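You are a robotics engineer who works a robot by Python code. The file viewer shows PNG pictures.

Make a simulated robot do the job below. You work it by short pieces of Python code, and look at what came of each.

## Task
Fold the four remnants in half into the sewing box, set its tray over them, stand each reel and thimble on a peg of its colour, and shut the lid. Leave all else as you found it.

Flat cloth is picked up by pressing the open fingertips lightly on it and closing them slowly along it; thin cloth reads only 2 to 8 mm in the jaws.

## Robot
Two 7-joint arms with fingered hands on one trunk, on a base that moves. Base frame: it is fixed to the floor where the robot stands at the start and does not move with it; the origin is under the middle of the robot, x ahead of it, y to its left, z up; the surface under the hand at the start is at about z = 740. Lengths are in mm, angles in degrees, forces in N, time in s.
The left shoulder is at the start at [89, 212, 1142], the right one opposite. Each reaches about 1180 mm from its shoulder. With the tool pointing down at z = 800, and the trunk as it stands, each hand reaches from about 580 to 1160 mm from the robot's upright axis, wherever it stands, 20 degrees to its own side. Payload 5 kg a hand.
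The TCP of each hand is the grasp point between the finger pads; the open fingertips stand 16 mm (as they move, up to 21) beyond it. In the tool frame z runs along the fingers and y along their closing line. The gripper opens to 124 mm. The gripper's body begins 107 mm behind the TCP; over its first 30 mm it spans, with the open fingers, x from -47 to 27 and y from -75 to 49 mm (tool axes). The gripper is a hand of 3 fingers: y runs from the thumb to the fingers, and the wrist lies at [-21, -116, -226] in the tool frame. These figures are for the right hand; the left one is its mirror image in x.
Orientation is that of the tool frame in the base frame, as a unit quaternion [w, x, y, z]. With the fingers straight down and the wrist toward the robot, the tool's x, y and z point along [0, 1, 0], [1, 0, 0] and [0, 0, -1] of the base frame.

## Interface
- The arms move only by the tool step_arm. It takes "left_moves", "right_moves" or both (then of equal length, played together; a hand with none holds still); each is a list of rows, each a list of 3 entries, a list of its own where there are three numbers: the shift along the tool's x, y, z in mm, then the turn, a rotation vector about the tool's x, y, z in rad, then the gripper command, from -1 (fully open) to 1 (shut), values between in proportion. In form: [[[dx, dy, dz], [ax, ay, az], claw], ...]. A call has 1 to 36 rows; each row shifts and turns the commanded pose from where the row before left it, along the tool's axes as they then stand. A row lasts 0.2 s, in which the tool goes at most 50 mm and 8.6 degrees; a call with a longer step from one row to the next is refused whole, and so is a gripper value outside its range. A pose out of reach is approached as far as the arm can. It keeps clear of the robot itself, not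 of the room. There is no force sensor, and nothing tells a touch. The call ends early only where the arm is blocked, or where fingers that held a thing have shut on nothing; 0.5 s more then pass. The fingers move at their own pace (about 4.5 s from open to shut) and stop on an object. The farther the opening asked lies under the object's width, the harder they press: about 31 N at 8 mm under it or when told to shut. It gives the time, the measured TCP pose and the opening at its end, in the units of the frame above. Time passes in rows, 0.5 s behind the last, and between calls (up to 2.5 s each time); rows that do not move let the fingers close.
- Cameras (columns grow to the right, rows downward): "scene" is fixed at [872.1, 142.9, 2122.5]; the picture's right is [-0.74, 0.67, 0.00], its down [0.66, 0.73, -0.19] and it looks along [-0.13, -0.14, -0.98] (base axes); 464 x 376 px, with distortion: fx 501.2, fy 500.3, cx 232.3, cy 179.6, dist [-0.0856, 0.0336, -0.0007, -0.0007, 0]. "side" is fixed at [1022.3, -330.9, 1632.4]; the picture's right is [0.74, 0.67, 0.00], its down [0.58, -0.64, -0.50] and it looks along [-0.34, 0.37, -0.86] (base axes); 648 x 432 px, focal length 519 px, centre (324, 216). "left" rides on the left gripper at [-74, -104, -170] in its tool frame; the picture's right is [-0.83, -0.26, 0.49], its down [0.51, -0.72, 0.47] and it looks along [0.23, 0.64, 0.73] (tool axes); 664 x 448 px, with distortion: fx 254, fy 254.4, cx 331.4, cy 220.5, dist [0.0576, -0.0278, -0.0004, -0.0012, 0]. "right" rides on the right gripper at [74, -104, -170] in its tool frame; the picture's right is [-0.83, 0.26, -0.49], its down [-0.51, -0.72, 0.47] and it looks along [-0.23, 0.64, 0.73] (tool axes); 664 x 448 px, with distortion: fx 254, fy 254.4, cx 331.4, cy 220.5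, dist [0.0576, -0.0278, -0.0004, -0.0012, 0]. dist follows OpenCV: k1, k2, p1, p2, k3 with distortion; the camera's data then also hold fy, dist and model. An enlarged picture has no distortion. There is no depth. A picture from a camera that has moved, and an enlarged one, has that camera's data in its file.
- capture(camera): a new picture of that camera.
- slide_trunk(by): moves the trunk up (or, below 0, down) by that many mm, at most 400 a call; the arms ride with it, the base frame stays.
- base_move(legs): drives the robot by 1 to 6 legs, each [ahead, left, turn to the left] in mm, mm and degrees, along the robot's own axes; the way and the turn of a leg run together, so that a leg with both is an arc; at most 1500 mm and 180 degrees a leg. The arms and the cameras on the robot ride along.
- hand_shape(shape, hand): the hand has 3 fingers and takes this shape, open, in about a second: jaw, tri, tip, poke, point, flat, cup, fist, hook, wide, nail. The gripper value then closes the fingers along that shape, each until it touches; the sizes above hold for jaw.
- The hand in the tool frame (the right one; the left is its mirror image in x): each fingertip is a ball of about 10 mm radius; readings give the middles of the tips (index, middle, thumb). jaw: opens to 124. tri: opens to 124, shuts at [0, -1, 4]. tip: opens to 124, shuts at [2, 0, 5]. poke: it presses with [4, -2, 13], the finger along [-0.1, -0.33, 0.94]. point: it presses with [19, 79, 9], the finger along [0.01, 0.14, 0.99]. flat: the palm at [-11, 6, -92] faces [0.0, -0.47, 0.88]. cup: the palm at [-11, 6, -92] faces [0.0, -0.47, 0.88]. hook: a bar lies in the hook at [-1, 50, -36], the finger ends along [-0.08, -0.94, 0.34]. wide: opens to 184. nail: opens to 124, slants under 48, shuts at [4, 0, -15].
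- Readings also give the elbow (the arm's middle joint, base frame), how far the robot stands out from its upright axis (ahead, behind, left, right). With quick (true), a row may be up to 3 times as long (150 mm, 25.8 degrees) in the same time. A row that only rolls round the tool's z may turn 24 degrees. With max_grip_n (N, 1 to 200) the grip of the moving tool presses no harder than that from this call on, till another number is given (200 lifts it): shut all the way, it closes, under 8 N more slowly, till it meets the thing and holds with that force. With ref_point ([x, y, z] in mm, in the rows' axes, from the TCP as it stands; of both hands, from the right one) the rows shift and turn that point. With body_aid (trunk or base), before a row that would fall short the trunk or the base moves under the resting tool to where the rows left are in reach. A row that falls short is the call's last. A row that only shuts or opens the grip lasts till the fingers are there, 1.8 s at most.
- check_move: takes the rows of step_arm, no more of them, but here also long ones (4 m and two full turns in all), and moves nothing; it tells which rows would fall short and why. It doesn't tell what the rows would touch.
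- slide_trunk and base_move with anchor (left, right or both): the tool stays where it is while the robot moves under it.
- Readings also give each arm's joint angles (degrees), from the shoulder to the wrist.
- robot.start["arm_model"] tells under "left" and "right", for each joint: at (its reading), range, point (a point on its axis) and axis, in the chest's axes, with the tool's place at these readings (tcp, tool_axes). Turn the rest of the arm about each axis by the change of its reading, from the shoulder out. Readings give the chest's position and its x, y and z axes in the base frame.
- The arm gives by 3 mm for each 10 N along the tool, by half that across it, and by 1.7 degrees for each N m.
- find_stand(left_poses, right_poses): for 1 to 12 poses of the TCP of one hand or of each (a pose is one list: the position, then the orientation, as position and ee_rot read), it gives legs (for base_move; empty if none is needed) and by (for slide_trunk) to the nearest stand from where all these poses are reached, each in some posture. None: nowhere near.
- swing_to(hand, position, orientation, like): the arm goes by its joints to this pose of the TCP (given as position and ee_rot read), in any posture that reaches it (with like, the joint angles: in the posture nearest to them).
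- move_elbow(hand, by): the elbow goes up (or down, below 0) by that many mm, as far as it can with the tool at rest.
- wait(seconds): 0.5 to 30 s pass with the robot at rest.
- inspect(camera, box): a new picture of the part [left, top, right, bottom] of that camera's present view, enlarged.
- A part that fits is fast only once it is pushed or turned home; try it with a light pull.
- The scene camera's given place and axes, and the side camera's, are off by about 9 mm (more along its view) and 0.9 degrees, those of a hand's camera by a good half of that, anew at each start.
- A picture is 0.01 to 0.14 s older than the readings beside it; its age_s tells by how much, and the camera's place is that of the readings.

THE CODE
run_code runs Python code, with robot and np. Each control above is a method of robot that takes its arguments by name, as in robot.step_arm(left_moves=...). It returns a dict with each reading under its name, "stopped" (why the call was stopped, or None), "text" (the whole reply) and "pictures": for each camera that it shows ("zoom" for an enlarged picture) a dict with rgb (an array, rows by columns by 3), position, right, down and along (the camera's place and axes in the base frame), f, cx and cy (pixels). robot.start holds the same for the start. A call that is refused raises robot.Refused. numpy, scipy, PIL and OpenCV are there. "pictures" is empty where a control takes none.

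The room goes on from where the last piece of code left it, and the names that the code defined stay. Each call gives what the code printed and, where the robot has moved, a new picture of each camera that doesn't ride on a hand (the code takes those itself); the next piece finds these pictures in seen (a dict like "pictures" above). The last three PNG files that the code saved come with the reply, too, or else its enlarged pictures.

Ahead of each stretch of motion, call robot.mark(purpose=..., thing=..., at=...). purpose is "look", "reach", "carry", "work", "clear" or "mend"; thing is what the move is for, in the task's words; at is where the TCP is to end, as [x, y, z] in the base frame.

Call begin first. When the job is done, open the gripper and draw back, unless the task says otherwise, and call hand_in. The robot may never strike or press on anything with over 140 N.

Request:
begin()

```text
The code runs in /workdir/runs/start0.
clock: 0.0
left_position: [743.4, 370.5, 953.6]
left_ee_rot: [0.002, 0.708, 0.706, 0.001]
left_finger_gap: 124.0
left_shape: jaw
left_fingertips: [[-8.7, 70.9, 3.7], [15.6, 71.8, 4.5], [0.4, -72.1, 1.6]]
left_joint angles: [71.7, 47.2, -12.7, 113.0, 46.7, -97.6, 25.4]
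left_elbow: [321.0, 558.0, 904.1]
right_position: [634.3, -246.7, 951.1]
right_ee_rot: [0.001, 0.705, 0.71, 0.003]
right_finger_gap: 123.8
right_shape: jaw
right_fingertips: [[8.8, 71.2, 3.6], [-15.8, 72.1, 4.6], [0.2, -72.1, 1.9]]
right_joint angles: [80.4, 57.9, -34.1, 133.0, 52.6, -96.4, 53.1]
right_elbow: [307.9, -606.0, 977.9]
trunk travel left (down, up): [-333.0, 230.0]
robot x, y, heading: [0.7, 0.0, -0.3]
stands out: [840.0, 290.0, 660.0, 700.0]
chest position: [72.1, -0.1, 1152.7]
chest axes: [[0.8351, -0.0001, -0.5501], [0.0001, 1.0, 0.0], [0.5501, 0.0, 0.8351]]
at 0 s; pictures: scene, side
```

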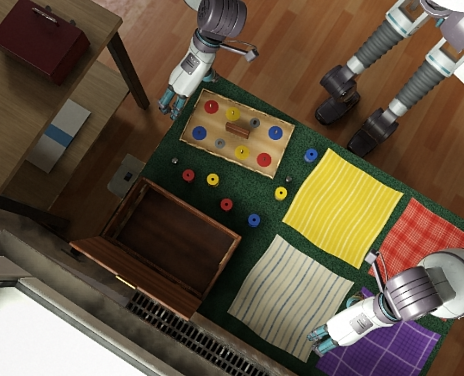

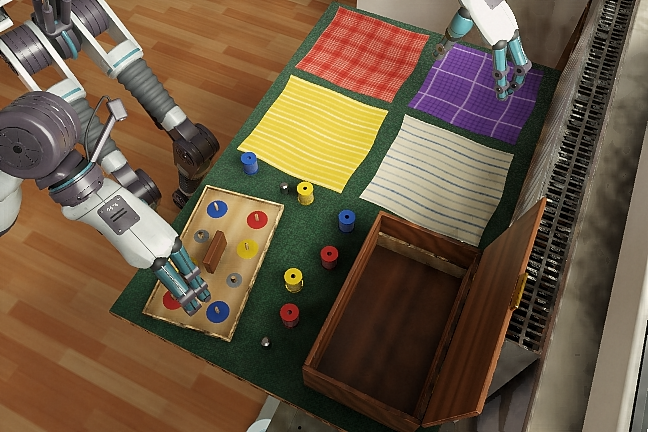

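```python
import json
from PIL import Image
print(robot.start.keys())
for k,v in robot.start['pictures'].items():
    print(k,{a:(b if a!='rgb' else b.shape) for a,b in v.items()})
print(robot.start['arm_model'])
def save(p,name,scale=1):
    im=Image.fromarray(np.asarray(p['rgb']).astype(np.uint8))
    if scale!=1: im=im.resize((int(im.width*scale),int(im.height*scale)),Image.LANCZOS)
    im.save(name)
r=robot.inspect(camera='side',box=[120,130,370,360]); print(r['text']); z=r['pictures']['zoom']; print({a:(b if a!='rgb' else b.shape) for a,b in z.items()}); save(z,'a.png')
r=robot.inspect(camera='side',box=[280,180,580,432]); save(r['pictures']['zoom'],'b.png')
r=robot.inspect(camera='scene',box=[60,70,330,330]); save(r['pictures']['zoom'],'c.png')
```

```text
dict_keys(['stopped', 'text', 'clock', 'left_position', 'left_ee_rot', 'left_finger_gap', 'left_shape', 'left_fingertips', 'left_joint angles', 'left_elbow', 'right_position', 'right_ee_rot', 'right_finger_gap', 'right_shape', 'right_fingertips', 'right_joint angles', 'right_elbow', 'trunk travel left (down, up)', 'robot x, y, heading', 'stands out', 'chest position', 'chest axes', 'pictures', 'arm_model'])
scene {'position': array([ 872.1,  142.9, 2122.5]), 'right': array([-0.7431,  0.6692,  0.    ]), 'down': array([ 0.657 ,  0.7297, -0.1894]), 'along': array([-0.1267, -0.1407, -0.9819]), 'f': 501.2, 'cx': 232.3, 'cy': 179.6, 'fy': 500.3, 'dist': array([-0.0856,  0.0336, -0.0007, -0.0007,  0.    ]), 'model': 'radial', 'age_s': 0.043, 'rgb': (376, 464, 3)}
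right {'position': array([ 528.5, -174.2, 1121. ]), 'right': array([ 0.2651, -0.8304,  0.4901]), 'down': array([-0.7144, -0.5104, -0.4786]), 'along': array([ 0.6476, -0.2232, -0.7286]), 'f': 254.0, 'cx': 331.4, 'cy': 220.5, 'fy': 254.4, 'dist': array([ 0.0576, -0.0278, -0.0004, -0.0012,  0.    ]), 'model': 'radial', 'age_s': 0.026, 'rgb': (448, 664, 3)}
left {'position': array([ 639.8,  298.3, 1123.6]), 'right': array([-0.2598, -0.8306, -0.4927]), 'down': array([-0.719 ,  0.5069, -0.4755]), 'along': array([ 0.6447,  0.2307, -0.7288]), 'f': 254.0, 'cx': 331.4, 'cy': 220.5, 'fy': 254.4, 'dist': array([ 0.0576, -0.0278, -0.0004, -0.0012,  0.    ]), 'model': 'radial', 'age_s': 0.038, 'rgb': (448, 664, 3)}
side {'position': array([1022.3, -330.9, 1632.4]), 'right': array([0.7439, 0.6683, 0.    ]), 'down': array([ 0.5776, -0.643 , -0.503 ]), 'along': array([-0.3361,  0.3742, -0.8643]), 'f': 519.0, 'cx': 324.0, 'cy': 216.0, 'age_s': 0.105, 'rgb': (432, 648, 3)}
{'left': {'at': [71.65, 47.24, -12.75, 112.96, 46.73, -97.6, 25.39], 'range': [[-66.0, 170.0], [-23.0, 147.0], [-147.0, 147.0], [2.0, 144.0], [-164.0, 164.0], [-115.0, 115.0], [-172.0, 172.0]], 'point': [[20.0, 127.9, 0.0], [20.0, 211.7, 0.0], [112.5, 317.1, -30.7], [344.8, 557.6, -70.8], [397.0, 519.8, 60.0], [448.9, 392.4, 326.9], [500.8, 392.2, 308.5]], 'axis': [[0.0, -1.0, 0.0], [0.3148, 0.0, 0.9492], [-0.6444, -0.7342, 0.2137], [0.6103, -0.6622, -0.4348], [-0.1729, 0.4244, -0.8888], [-0.1446, -0.9036, -0.4033], [-0.9429, 0.0022, 0.3331]], 'slides': [False, False, False, False, False, False, False], 'tcp': [670.0, 370.5, 202.9], 'tool_axes': [[0.0019, 1.0, -0.001], [0.8335, -0.0011, 0.5525], [0.5525, -0.0019, -0.8335]]}, 'right': {'at': [80.4, 57.85, -34.14, 132.99, 52.56, -96.39, 53.09], 'range': [[-66.0, 170.0], [-23.0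, 147.0], [-147.0, 147.0], [2.0, 144.0], [-164.0, 164.0], [-115.0, 115.0], [-172.0, 172.0]], 'point': [[20.0, -128.0, 0.0], [20.0, -211.7, 0.0], [95.3, -333.3, -12.7], [292.8, -606.1, -16.0], [333.6, -508.5, 84.4], [359.4, -269.6, 264.4], [411.3, -269.2, 246.2]], 'axis': [[0.0, -1.0, 0.0], [-0.1668, 0.0, -0.986], [0.5246, -0.8467, -0.0888], [-0.5973, -0.4404, 0.6703], [0.086, 0.7958, 0.5995], [0.27, -0.5978, 0.7548], [0.9435, 0.0077, -0.3313]], 'slides': [False, False, False, False, False, False, False], 'tcp': [580.5, -246.5, 140.8], 'tool_axes': [[-0.0084, 1.0, -0.0007], [0.8324, 0.0074, 0.5541], [0.5541, 0.0041, -0.8324]]}}
1.88 times; it has an f, cx and cy of its own
{'position': array([1022.3, -330.9, 1632.4]), 'right': array([0.7439, 0.6683, 0.    ]), 'down': array([ 0.5776, -0.643 , -0.503 ]), 'along': array([-0.3361,  0.3742, -0.8643]), 'f': 974.8, 'cx': 472.4, 'cy': 161.5, 'age_s': 0.105, 'rgb': (432, 648, 3)}
at 0 s; pictures: a.png, b.png, c.png
```

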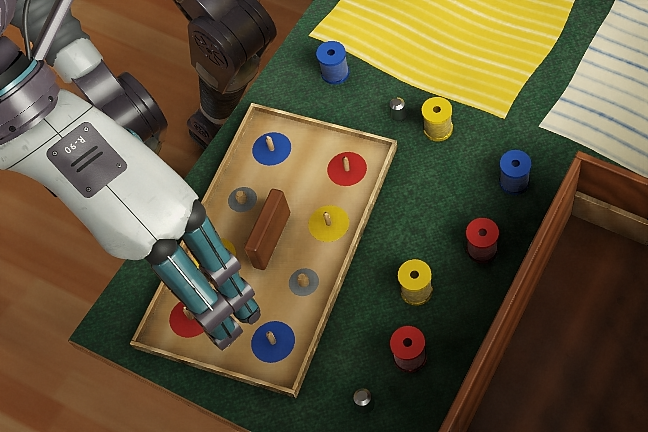

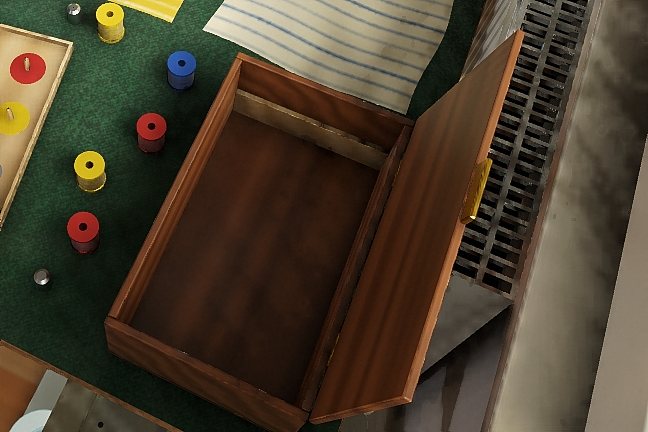

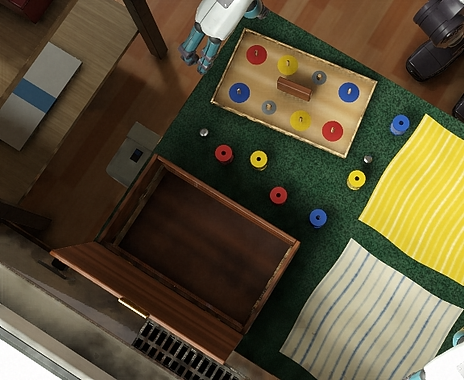

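```python
import cv2, pickle, os
from scipy.spatial.transform import Rotation as Rot
from scipy.optimize import least_squares
np.set_printoptions(precision=1,suppress=True,linewidth=160)
def cap(c):
    r=robot.capture(camera=c); return r['pictures'][c]
def zoom(c,box):
    return robot.inspect(camera=c,box=[int(b) for b in box])['pictures']['zoom']
P0={c:cap(c) for c in ['scene','side','left','right']}
save(P0['left'],'a.png',2); save(P0['right'],'b.png',2); save(P0['scene'],'c.png',3)
```

```text
at 0 s; pictures: a.png, b.png, c.png
```

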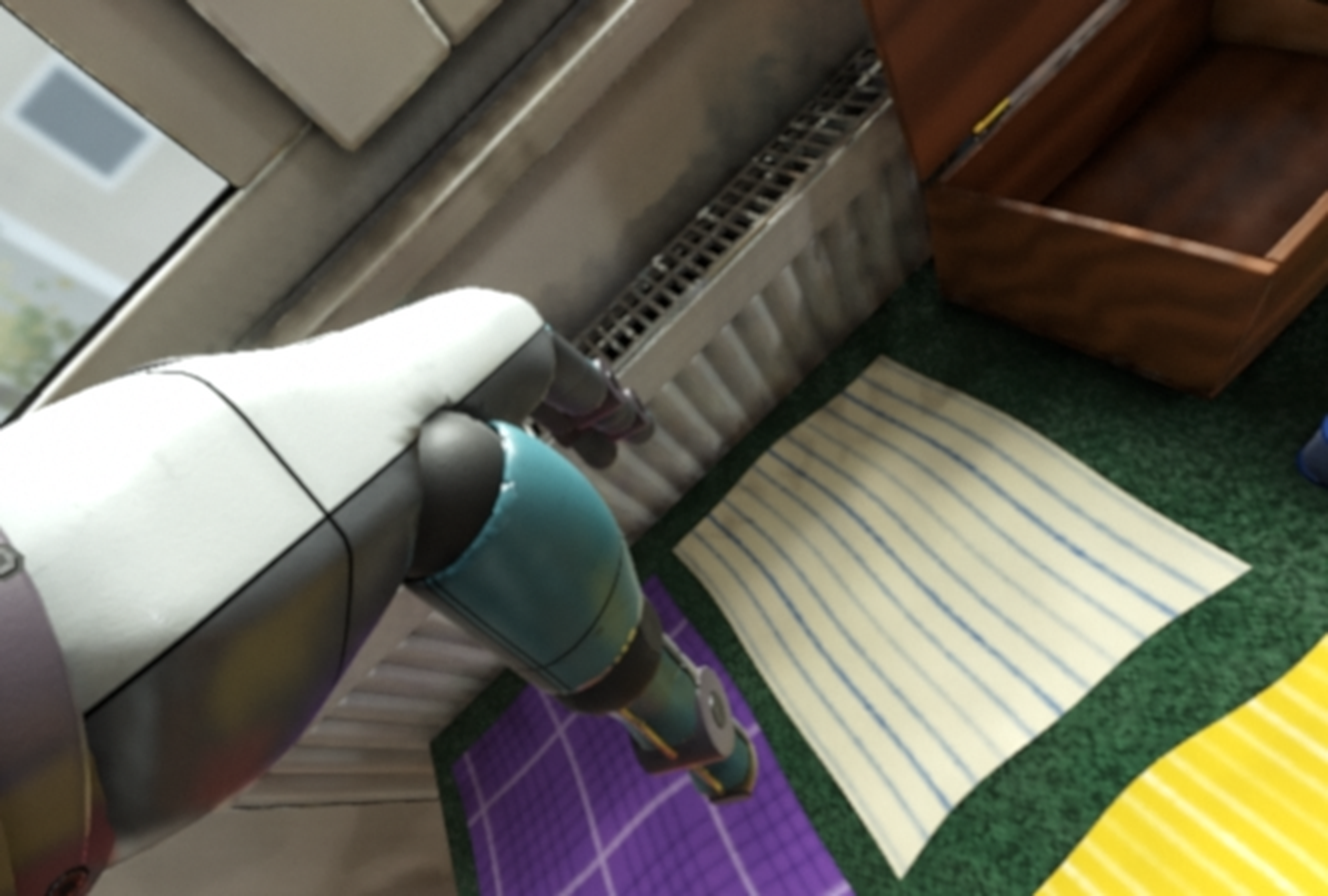

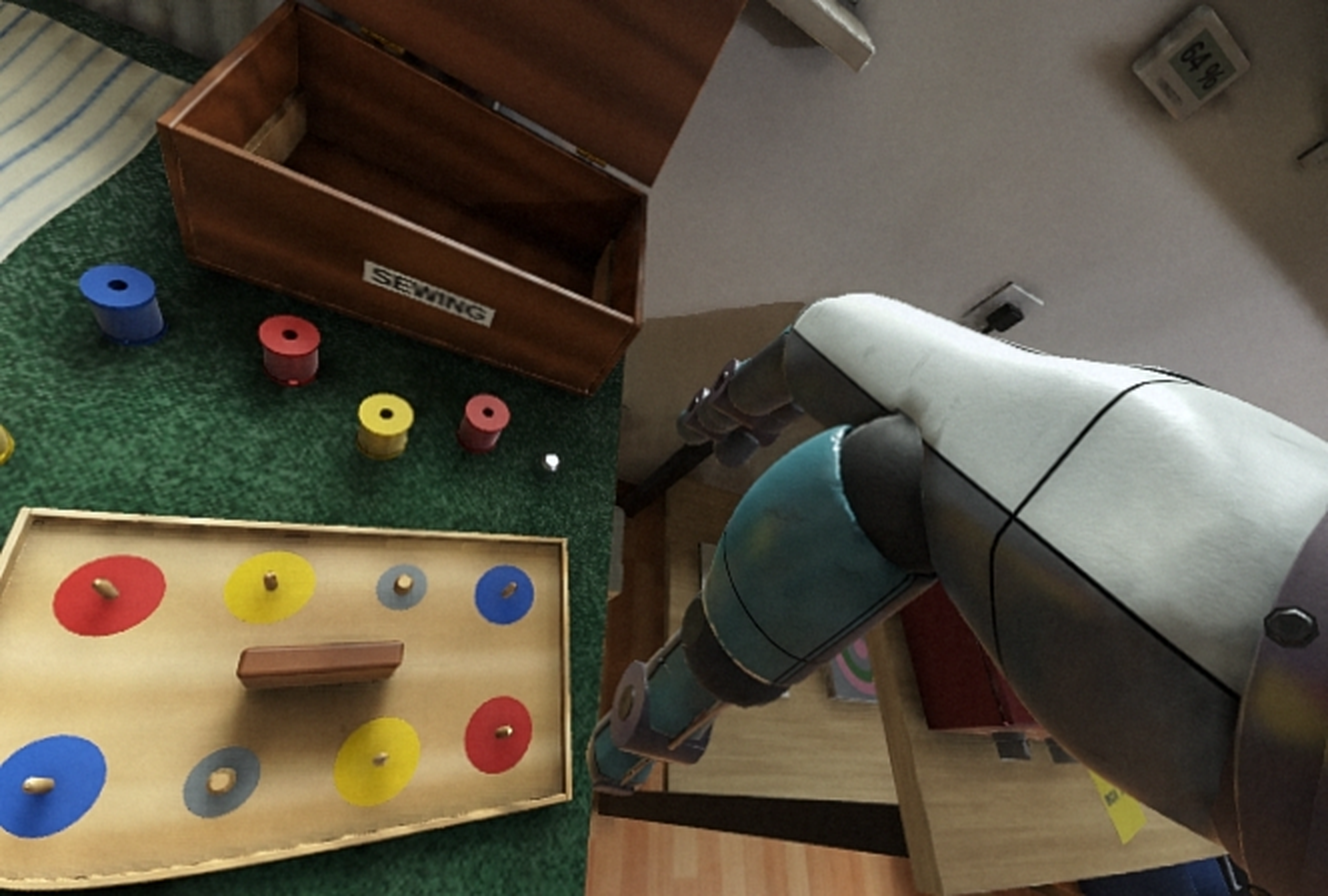

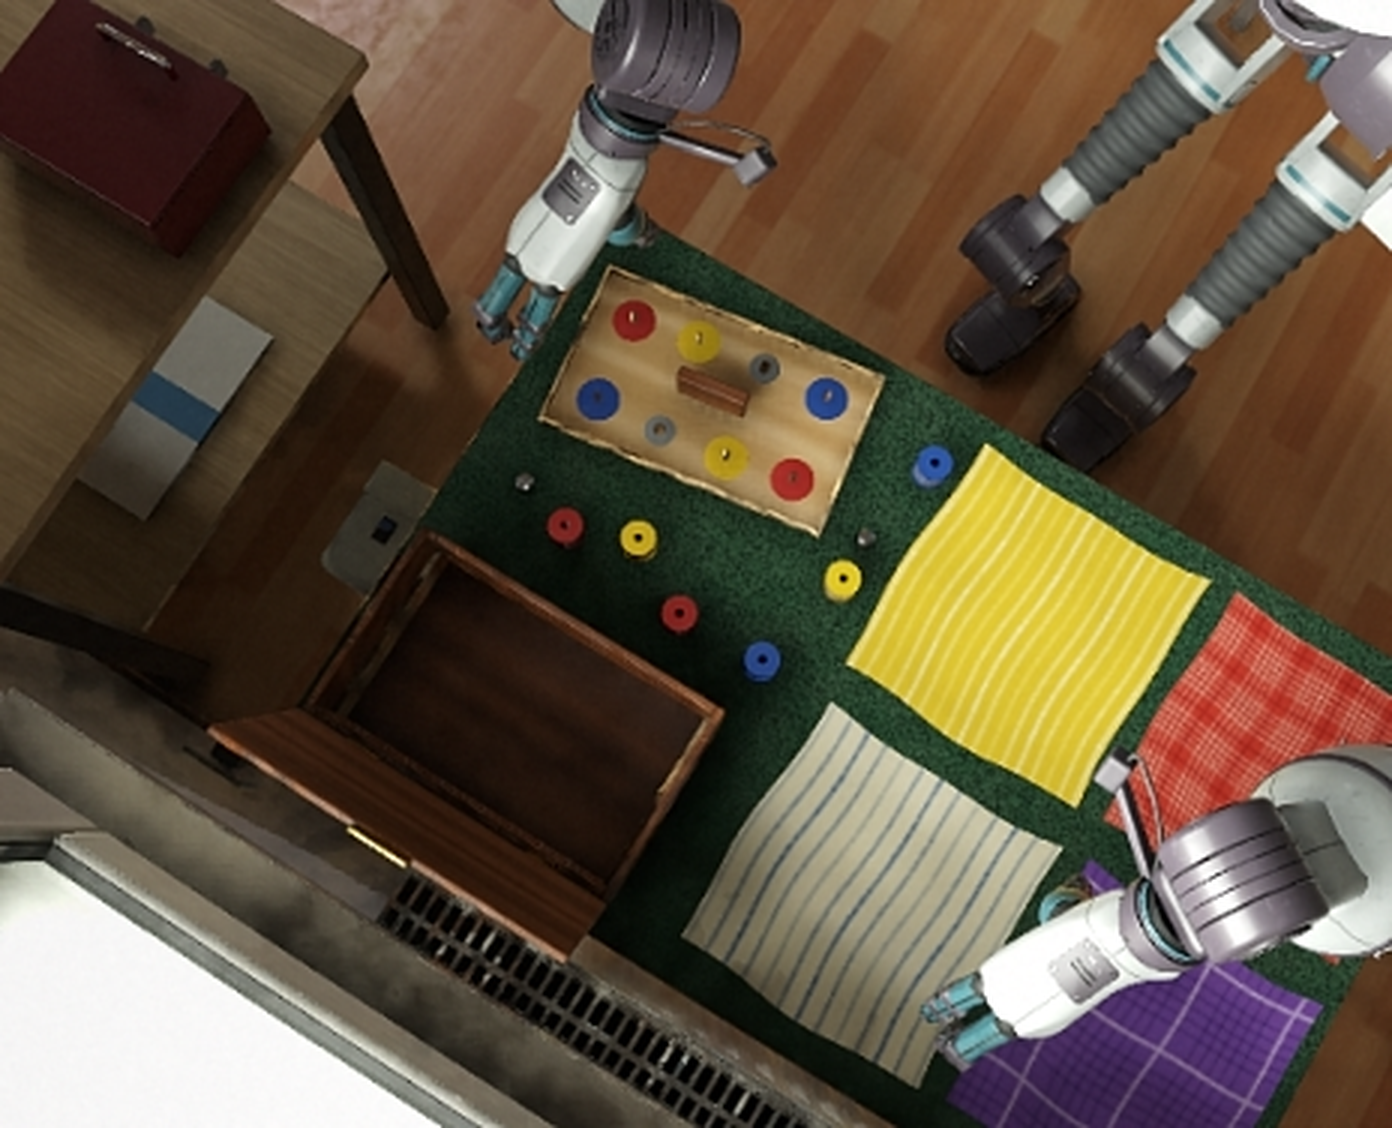

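```python
def camR(p):
    M=np.array([p['right'],p['down'],p['along']],float)
    U,S,Vt=np.linalg.svd(M); return U@Vt
def Kof(p): return np.array([[p['f'],0,p['cx']],[0,p.get('fy',p['f']),p['cy']],[0,0,1.]])
def distof(p):
    d=p.get('dist',None); return np.zeros(5) if d is None else np.array(d,float)
def proj(p,X):
    X=np.asarray(X,float); sh=X.shape[:-1]
    Y=(X.reshape(-1,3)-p['position'])@camR(p).T
    x=Y[:,0]/Y[:,2]; y=Y[:,1]/Y[:,2]; k1,k2,p1,p2,k3=distof(p); r2=x*x+y*y
    rad=1+k1*r2+k2*r2*r2+k3*r2**3
    xd=x*rad+2*p1*x*y+p2*(r2+2*x*x); yd=y*rad+p1*(r2+2*y*y)+2*p2*x*y
    K=Kof(p); out=np.stack([K[0,0]*xd+K[0,2],K[1,1]*yd+K[1,2]],-1)
    if p.get('dist',None) is not None:
        out[(r2>3.2)|(Y[:,2]<=0)]=-1e4
    return out.reshape(sh+(2,))
def ray(p,u,v):
    n=cv2.undistortPointsIter(np.array([[[u,v]]],float),Kof(p),distof(p),None,None,(cv2.TERM_CRITERIA_COUNT|cv2.TERM_CRITERIA_EPS,100,1e-10))[0,0]
    d=camR(p).T@np.array([n[0],n[1],1]); return d/np.linalg.norm(d)
def onz(p,u,v,z):
    d=ray(p,u,v); o=np.array(p['position'],float); return o+d*(z-o[2])/d[2]
def tri(obs):
    A=np.zeros((3,3)); b=np.zeros(3); L=[]
    for p,u,v in obs:
        d=ray(p,u,v); M=np.eye(3)-np.outer(d,d); A+=M; b+=M@p['position']; L.append((M,p['position']))
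    X=np.linalg.solve(A,b); return X,np.array([np.linalg.norm(M@(X-o)) for M,o in L])
def ortho(p,z,xr,yr,s=1.0,grid=50,name=None):
    # picture: up = +x, left = +y
    H=int((xr[1]-xr[0])*s); W=int((yr[1]-yr[0])*s)
    xs=xr[1]-(np.arange(H)+.0)/s; ys=yr[1]-(np.arange(W)+.0)/s
    Y,X=np.meshgrid(ys,xs); uv=proj(p,np.stack([X,Y,np.full_like(X,z)],-1)).astype(np.float32)
    im=cv2.remap(np.ascontiguousarray(p['rgb']).astype(np.uint8),uv[...,0],uv[...,1],cv2.INTER_CUBIC)
    if grid:
        im=im.copy(); ov=im.copy()
        for x in range(int(np.ceil(xr[0]/grid)*grid),int(xr[1]),grid):
            r=int(round((xr[1]-x)*s)); cv2.line(ov,(0,r),(W,r),(255,255,255),1); cv2.putText(im,str(x),(2,r-2),0,0.4,(0,255,255),1); cv2.putText(ov,str(x),(2,r-2),0,0.4,(0,255,255),1)
        for y in range(int(np.ceil(yr[0]/grid)*grid),int(yr[1]),grid):
            c=int(round((yr[1]-y)*s)); cv2.line(ov,(c,0),(c,H),(255,255,255),1); cv2.putText(im,str(y),(c+2,12),0,0.4,(0,255,255),1); cv2.putText(ov,str(y),(c+2,12),0,0.4,(0,255,255),1)
        im=cv2.addWeighted(im,0.75,ov,0.25,0)
    if name: Image.fromarray(im).save(name)
    return im
ortho(P0['scene'],740,(330,1080),(-450,700),1.2,name='a.png');
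ortho(P0['side'],740,(330,1080),(-450,700),1.2,name='b.png');
a=ortho(P0['left'],740,(330,1080),(-450,700),1.2); b=ortho(P0['right'],740,(330,1080),(-450,700),1.2)
a[:,720:]=b[:,720:]; Image.fromarray(a).save('c.png')
```

```text
at 0 s; pictures: a.png, b.png, c.png
```

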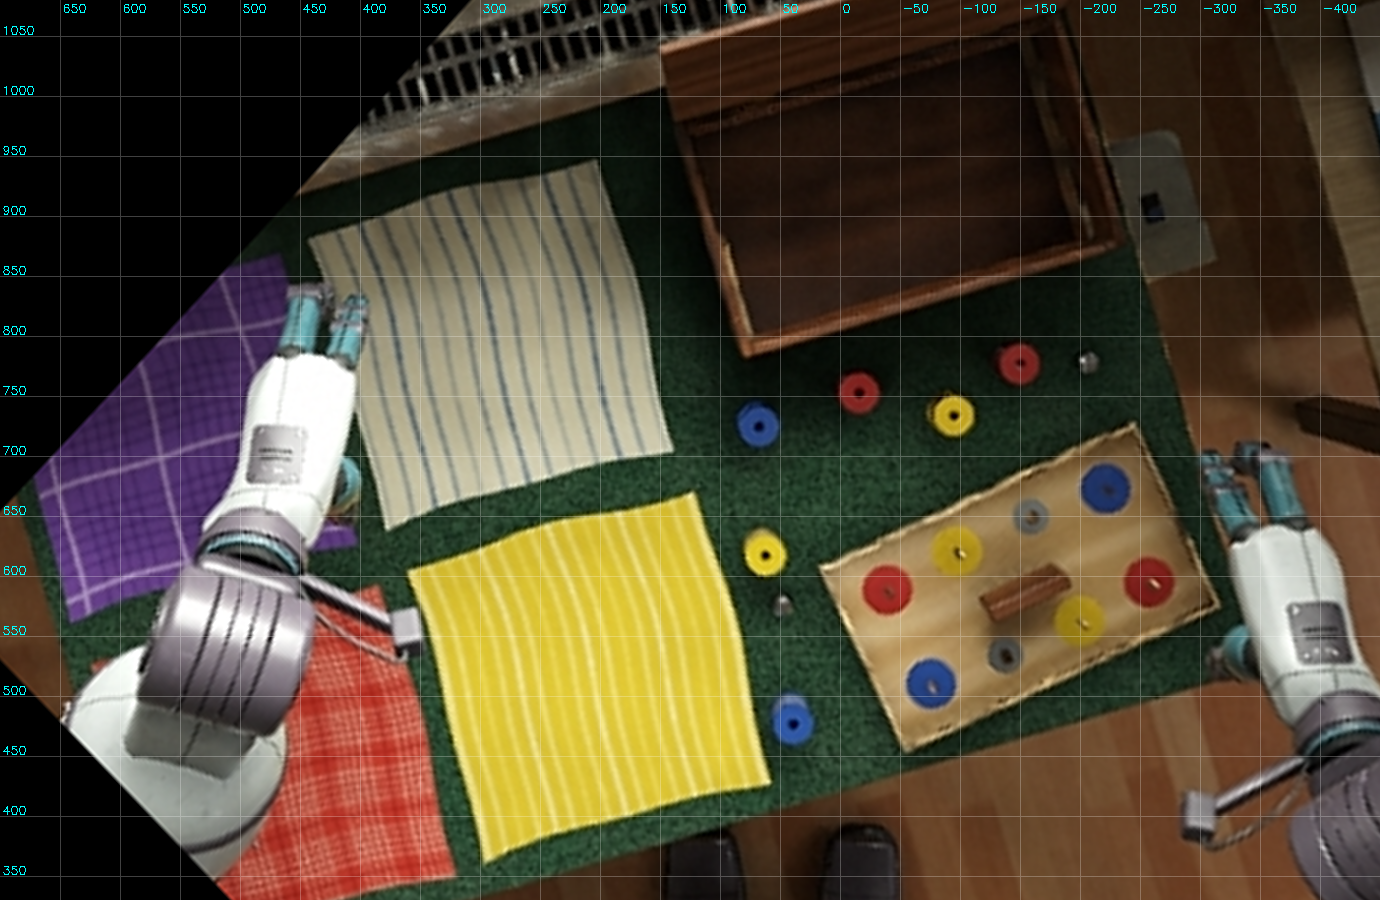

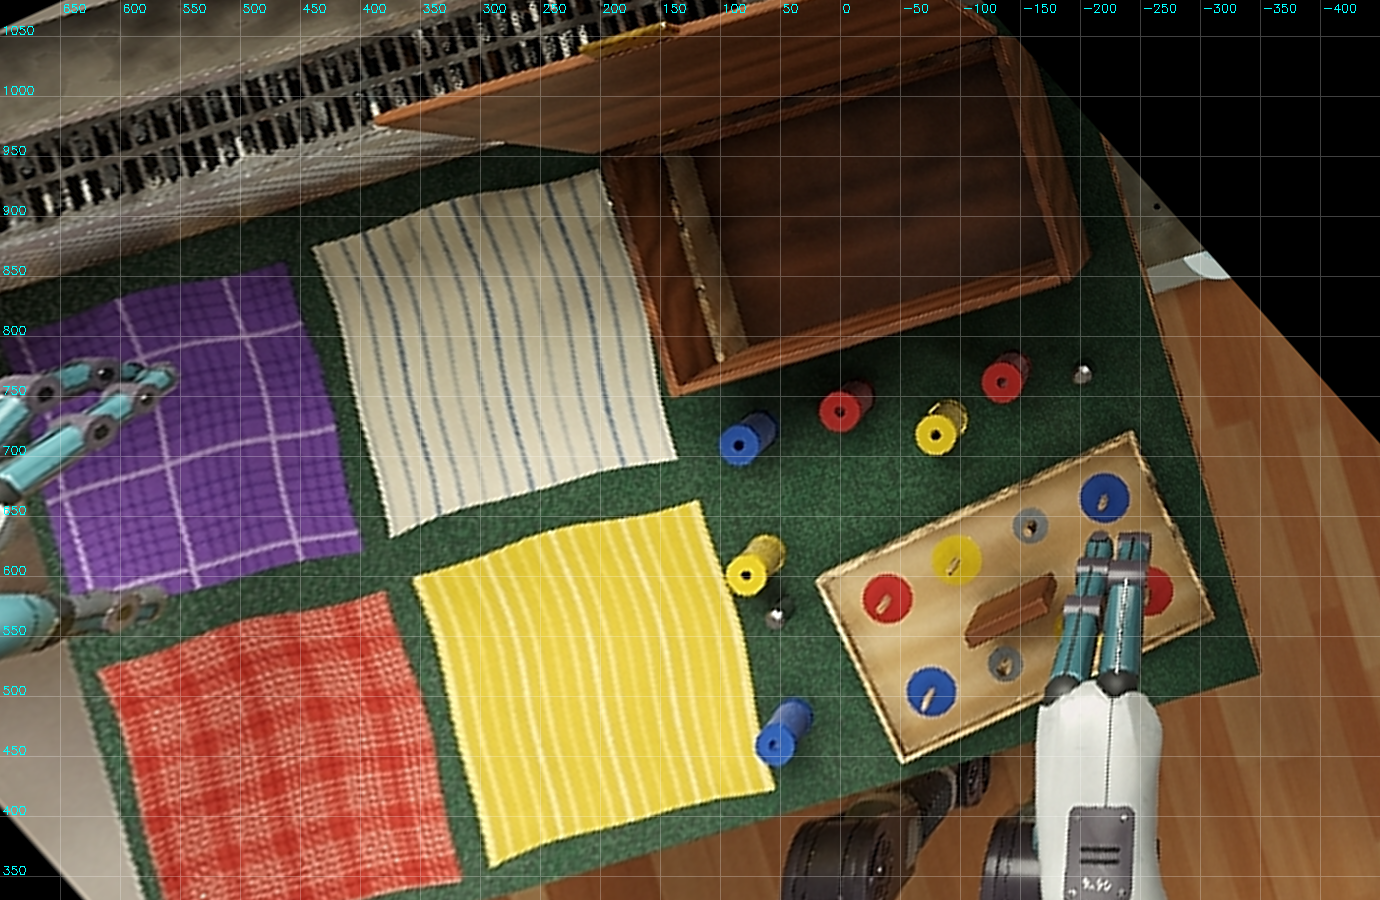

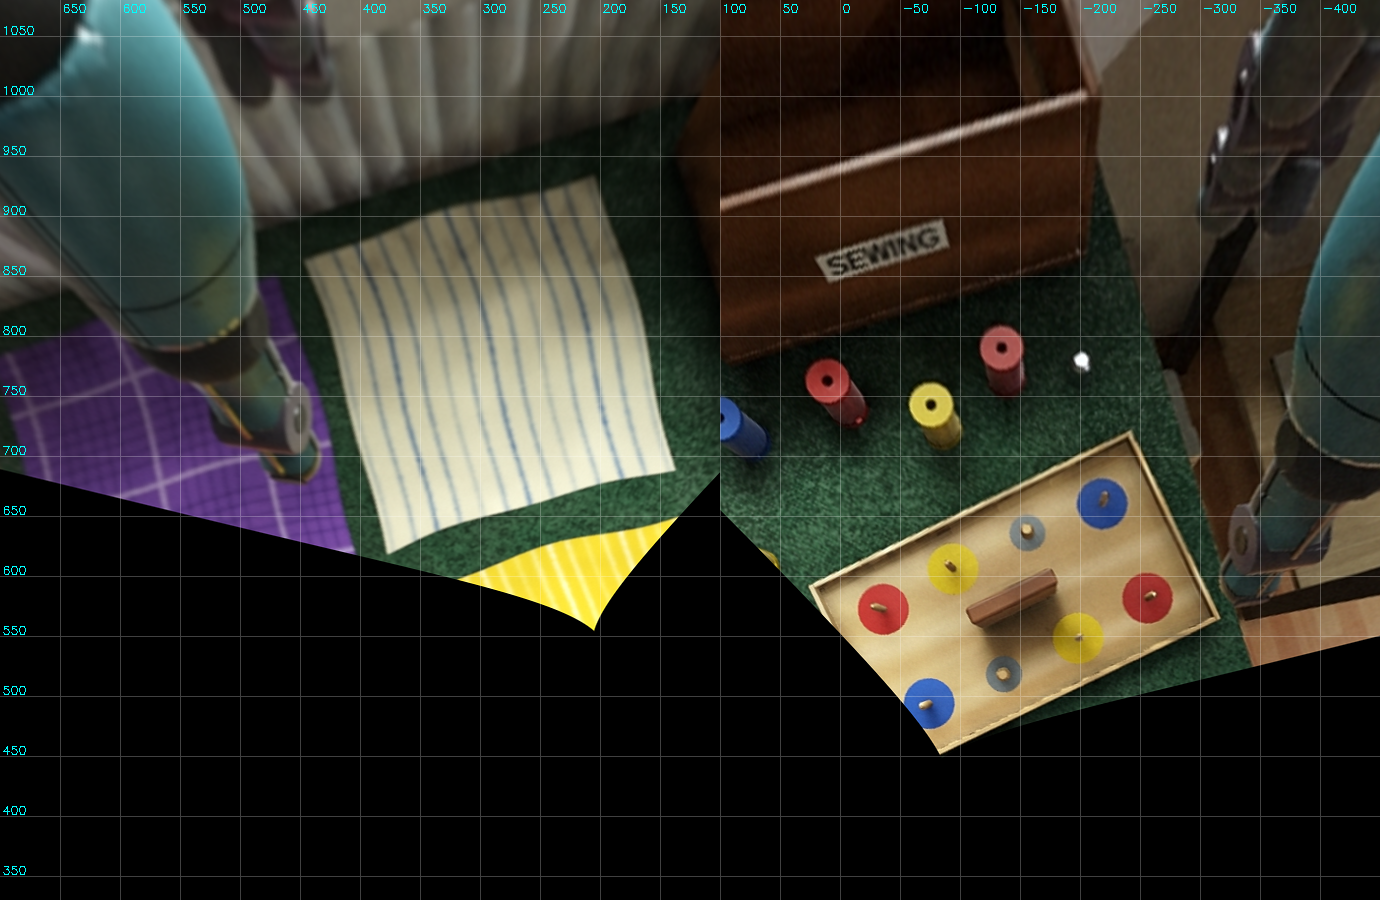

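```python
import time
def hires(cam,box=None,k=4):
    W,H={'scene':(464,376),'side':(648,432),'left':(664,448),'right':(664,448)}[cam]
    if box is None: box=[0,0,W,H]
    tw,th=int(W/k),int(H/k)
    nx=max(1,int(np.ceil((box[2]-box[0]-tw)/(tw*0.85)))+1); ny=max(1,int(np.ceil((box[3]-box[1]-th)/(th*0.85)))+1)
    xs=np.linspace(box[0],max(box[0],box[2]-tw),nx); ys=np.linspace(box[1],max(box[1],box[3]-th),ny)
    T=[]
    for y in ys:
        for x in xs:
            x0=int(min(max(x,0),W-tw)); y0=int(min(max(y,0),H-th))
            T.append(zoom(cam,[x0,y0,x0+tw,y0+th]))
    f={'scene':501.2,'side':519,'left':254,'right':254}[cam]*k
    lo=np.min([[(0-t['cx'])/t['f'],(0-t['cy'])/t['f']] for t in T],0); hi=np.max([[(W-t['cx'])/t['f'],(H-t['cy'])/t['f']] for t in T],0)
    cx,cy=-lo*f; w,h=((hi-lo)*f).astype(int)
    acc=np.zeros((h,w,3),np.float32); wt=np.zeros((h,w),np.float32)
    yy,xx=np.mgrid[0:H,0:W]; wm=np.minimum(np.minimum(xx,W-1-xx),np.minimum(yy,H-1-yy)).astype(np.float32)+1e-3
    for t in T:
        s=f/t['f']; M=np.array([[s,0,cx-s*t['cx']],[0,s,cy-s*t['cy']]])
        a=cv2.warpAffine(np.asarray(t['rgb']).astype(np.float32),M,(w,h),flags=cv2.INTER_CUBIC,borderMode=cv2.BORDER_REPLICATE); m=cv2.warpAffine(wm,M,(w,h))
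        acc+=a*m[...,None]; wt+=m
    im=np.clip(acc/np.maximum(wt,1e-6)[...,None],0,255).astype(np.uint8)
    t=T[0]
    return dict(rgb=im,position=np.array(t['position']),right=t['right'],down=t['down'],along=t['along'],f=f,cx=cx,cy=cy,cam=cam)
t0=time.time()
H0={}
H0['scene']=hires('scene',[50,60,464,376],4); print(time.time()-t0)
H0['side']=hires('side',[100,0,580,432],4); print(time.time()-t0)
H0['right']=hires('right',[0,0,400,448],3)
H0['left']=hires('left',[200,0,664,448],3); print(time.time()-t0)
for k in H0: print(k,H0[k]['rgb'].shape)
save(H0['scene'],'a.png'); save(H0['side'],'b.png'); save(H0['right'],'c.png')
print(robot.wait.__doc__)
```

```text
12.37205696105957
26.555407762527466
43.11732530593872
scene (1302, 1701, 3)
side (1727, 1919, 3)
right (1406, 1254, 3)
left (1444, 1475, 3)
None
at 0 s; pictures: a.png, b.png, c.png
```

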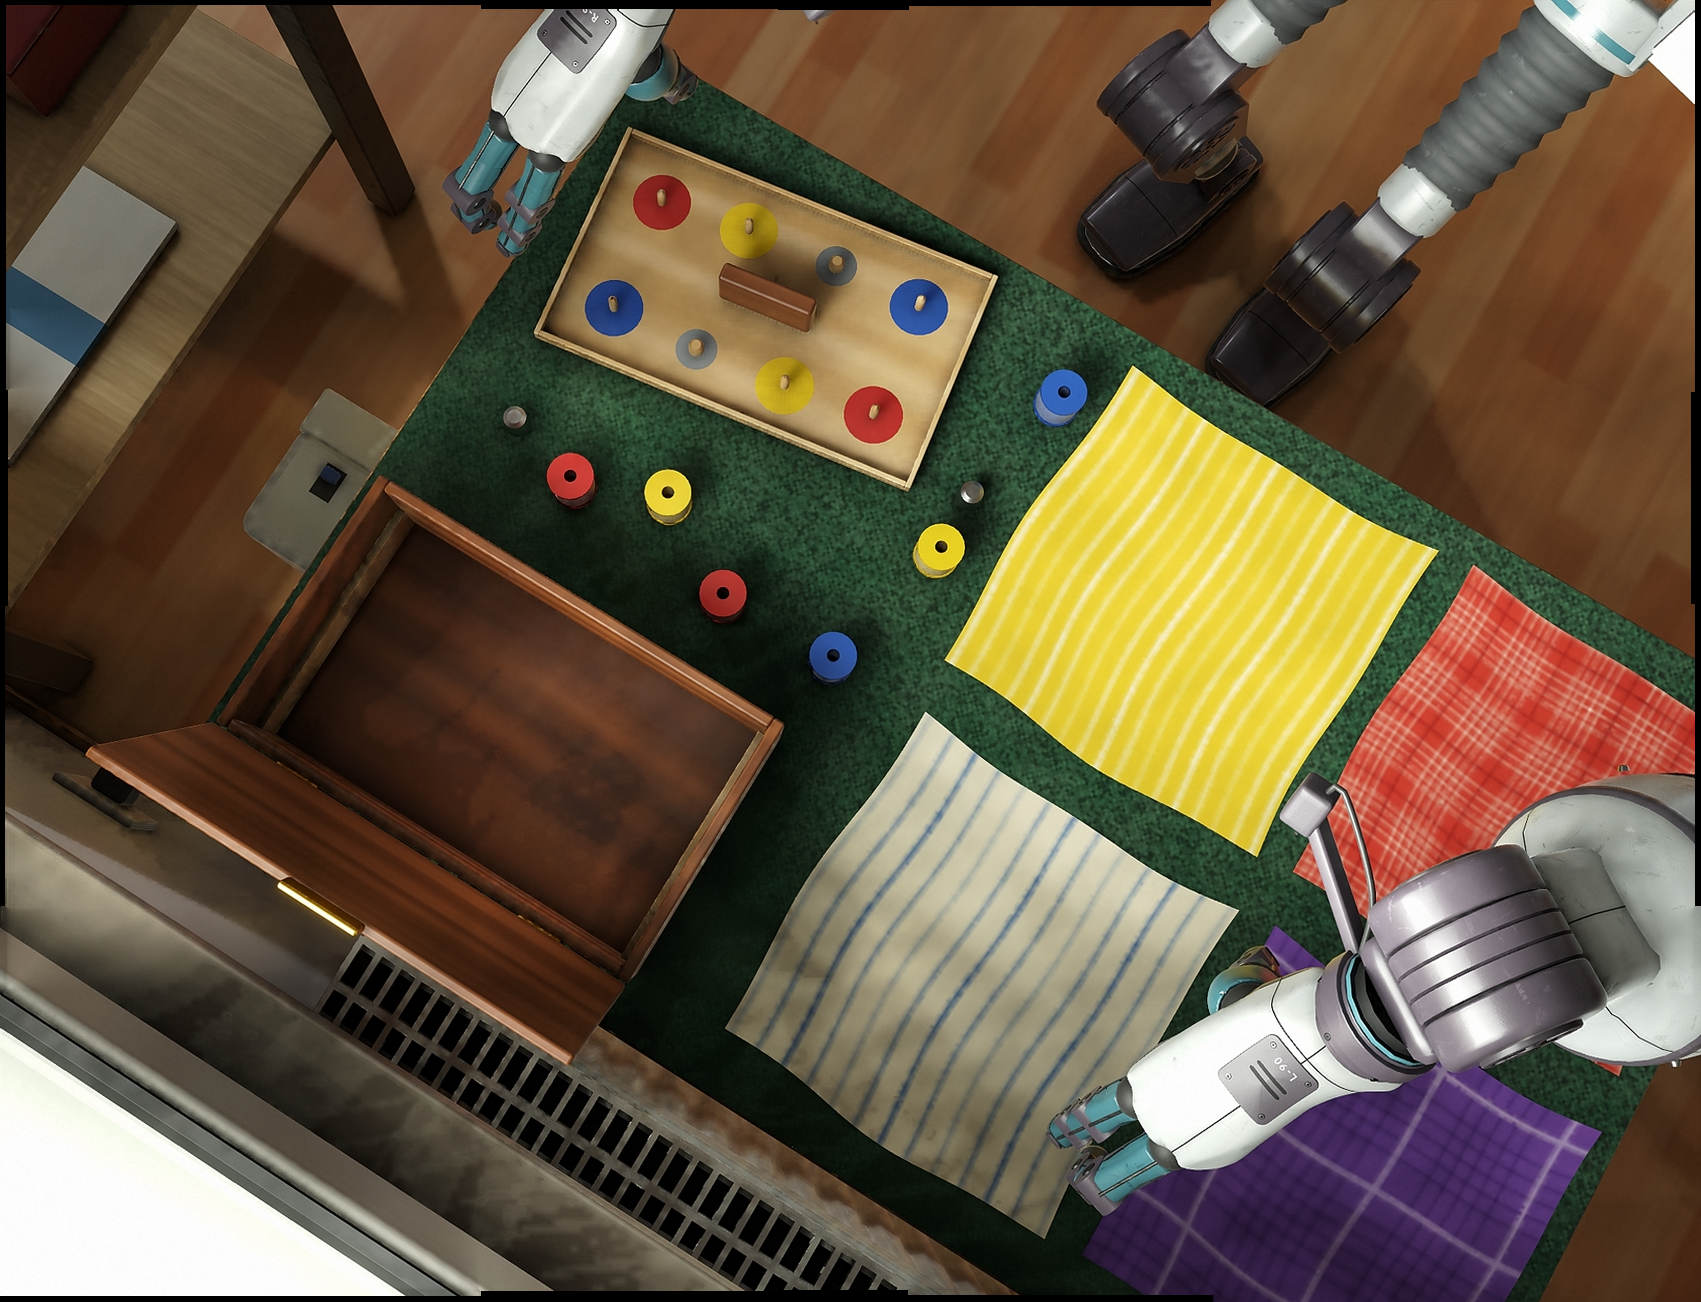

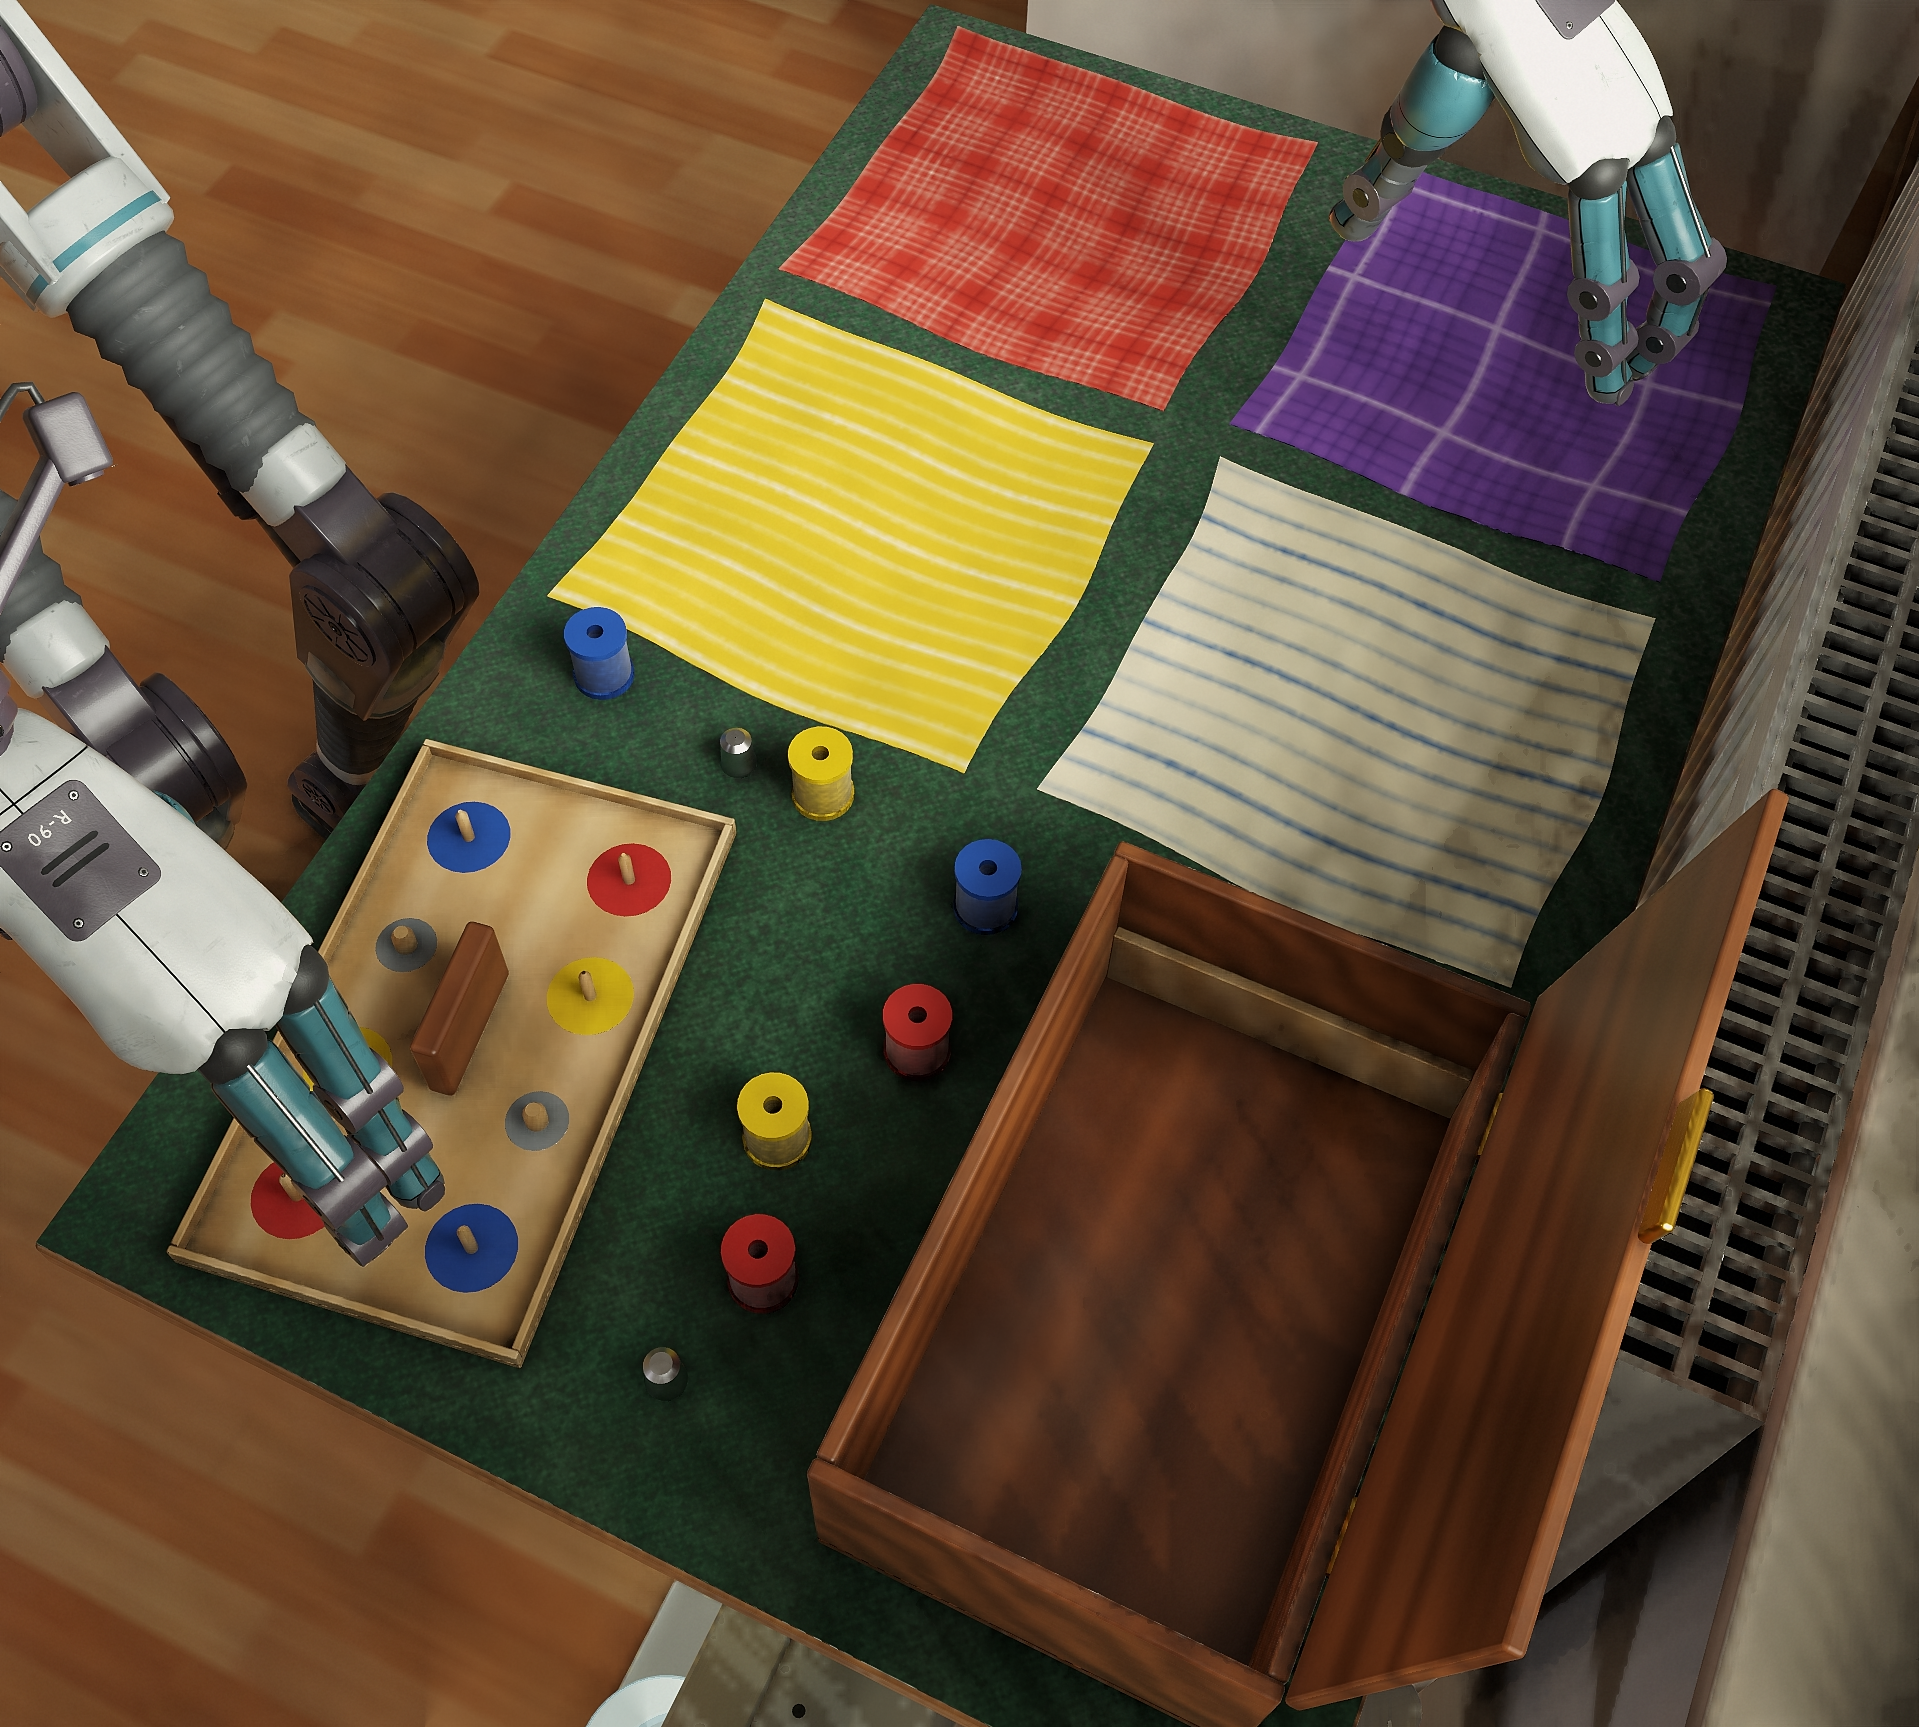

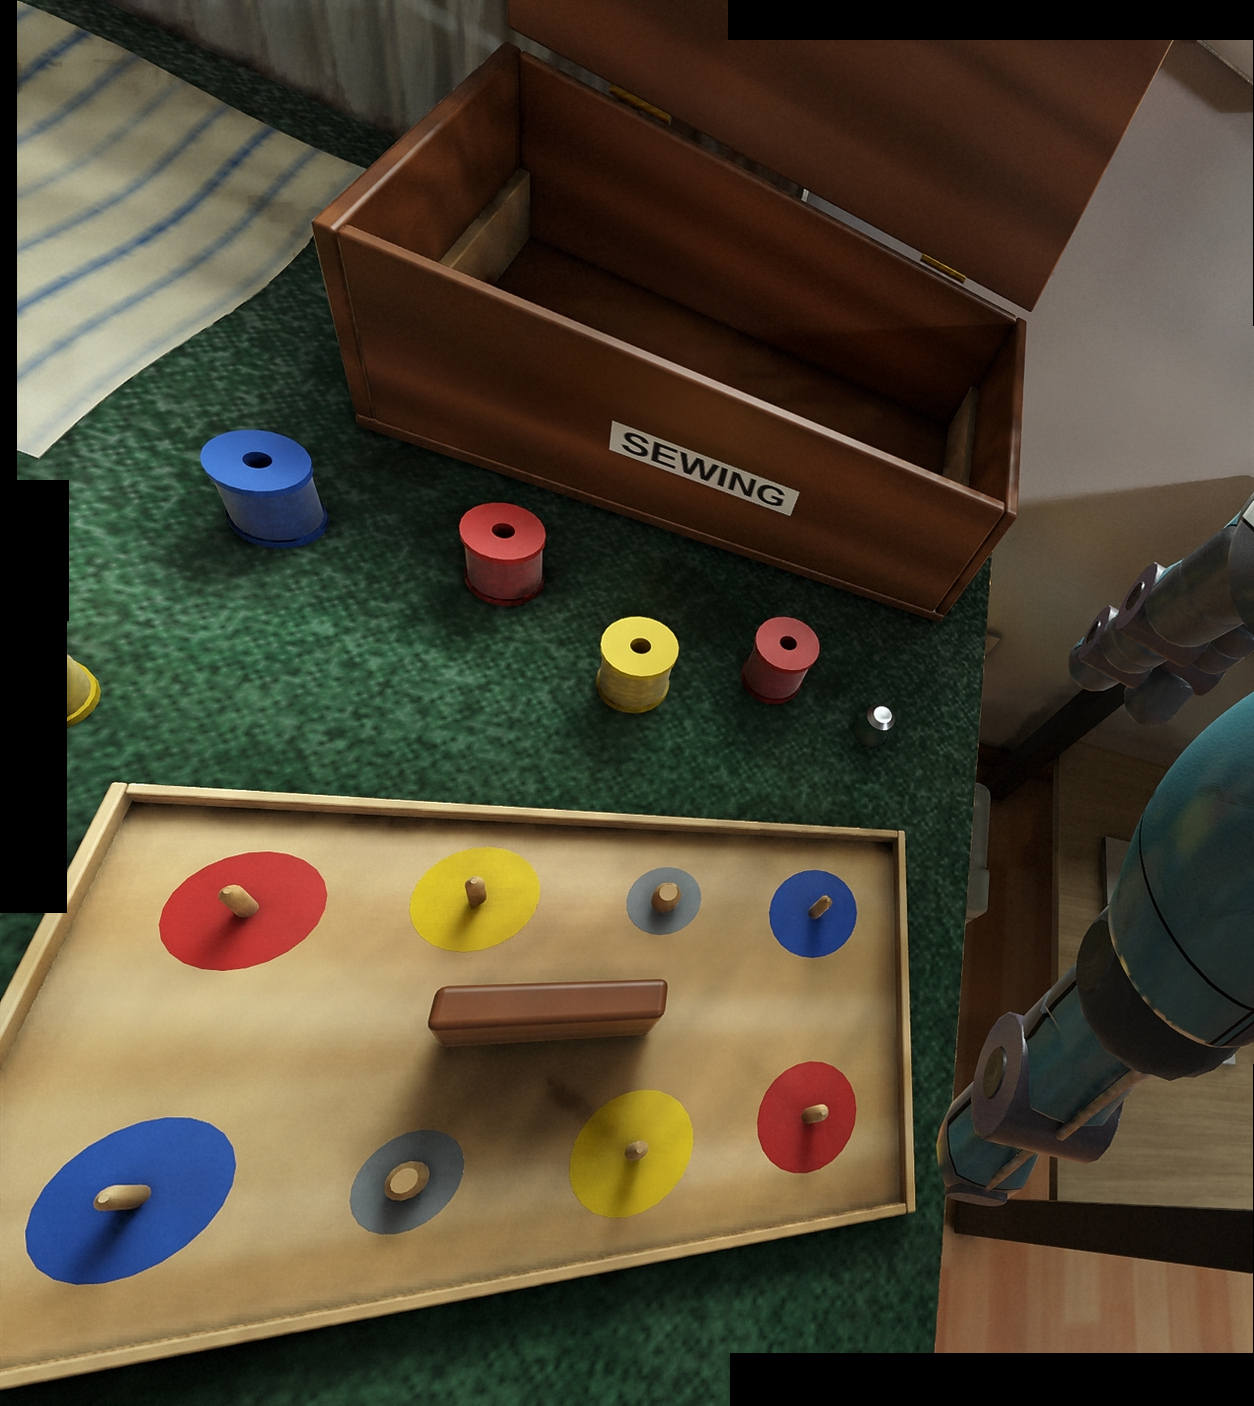

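```python
save(H0['left'],'a.png')
```

```text
at 0 s; pictures: a.png
```

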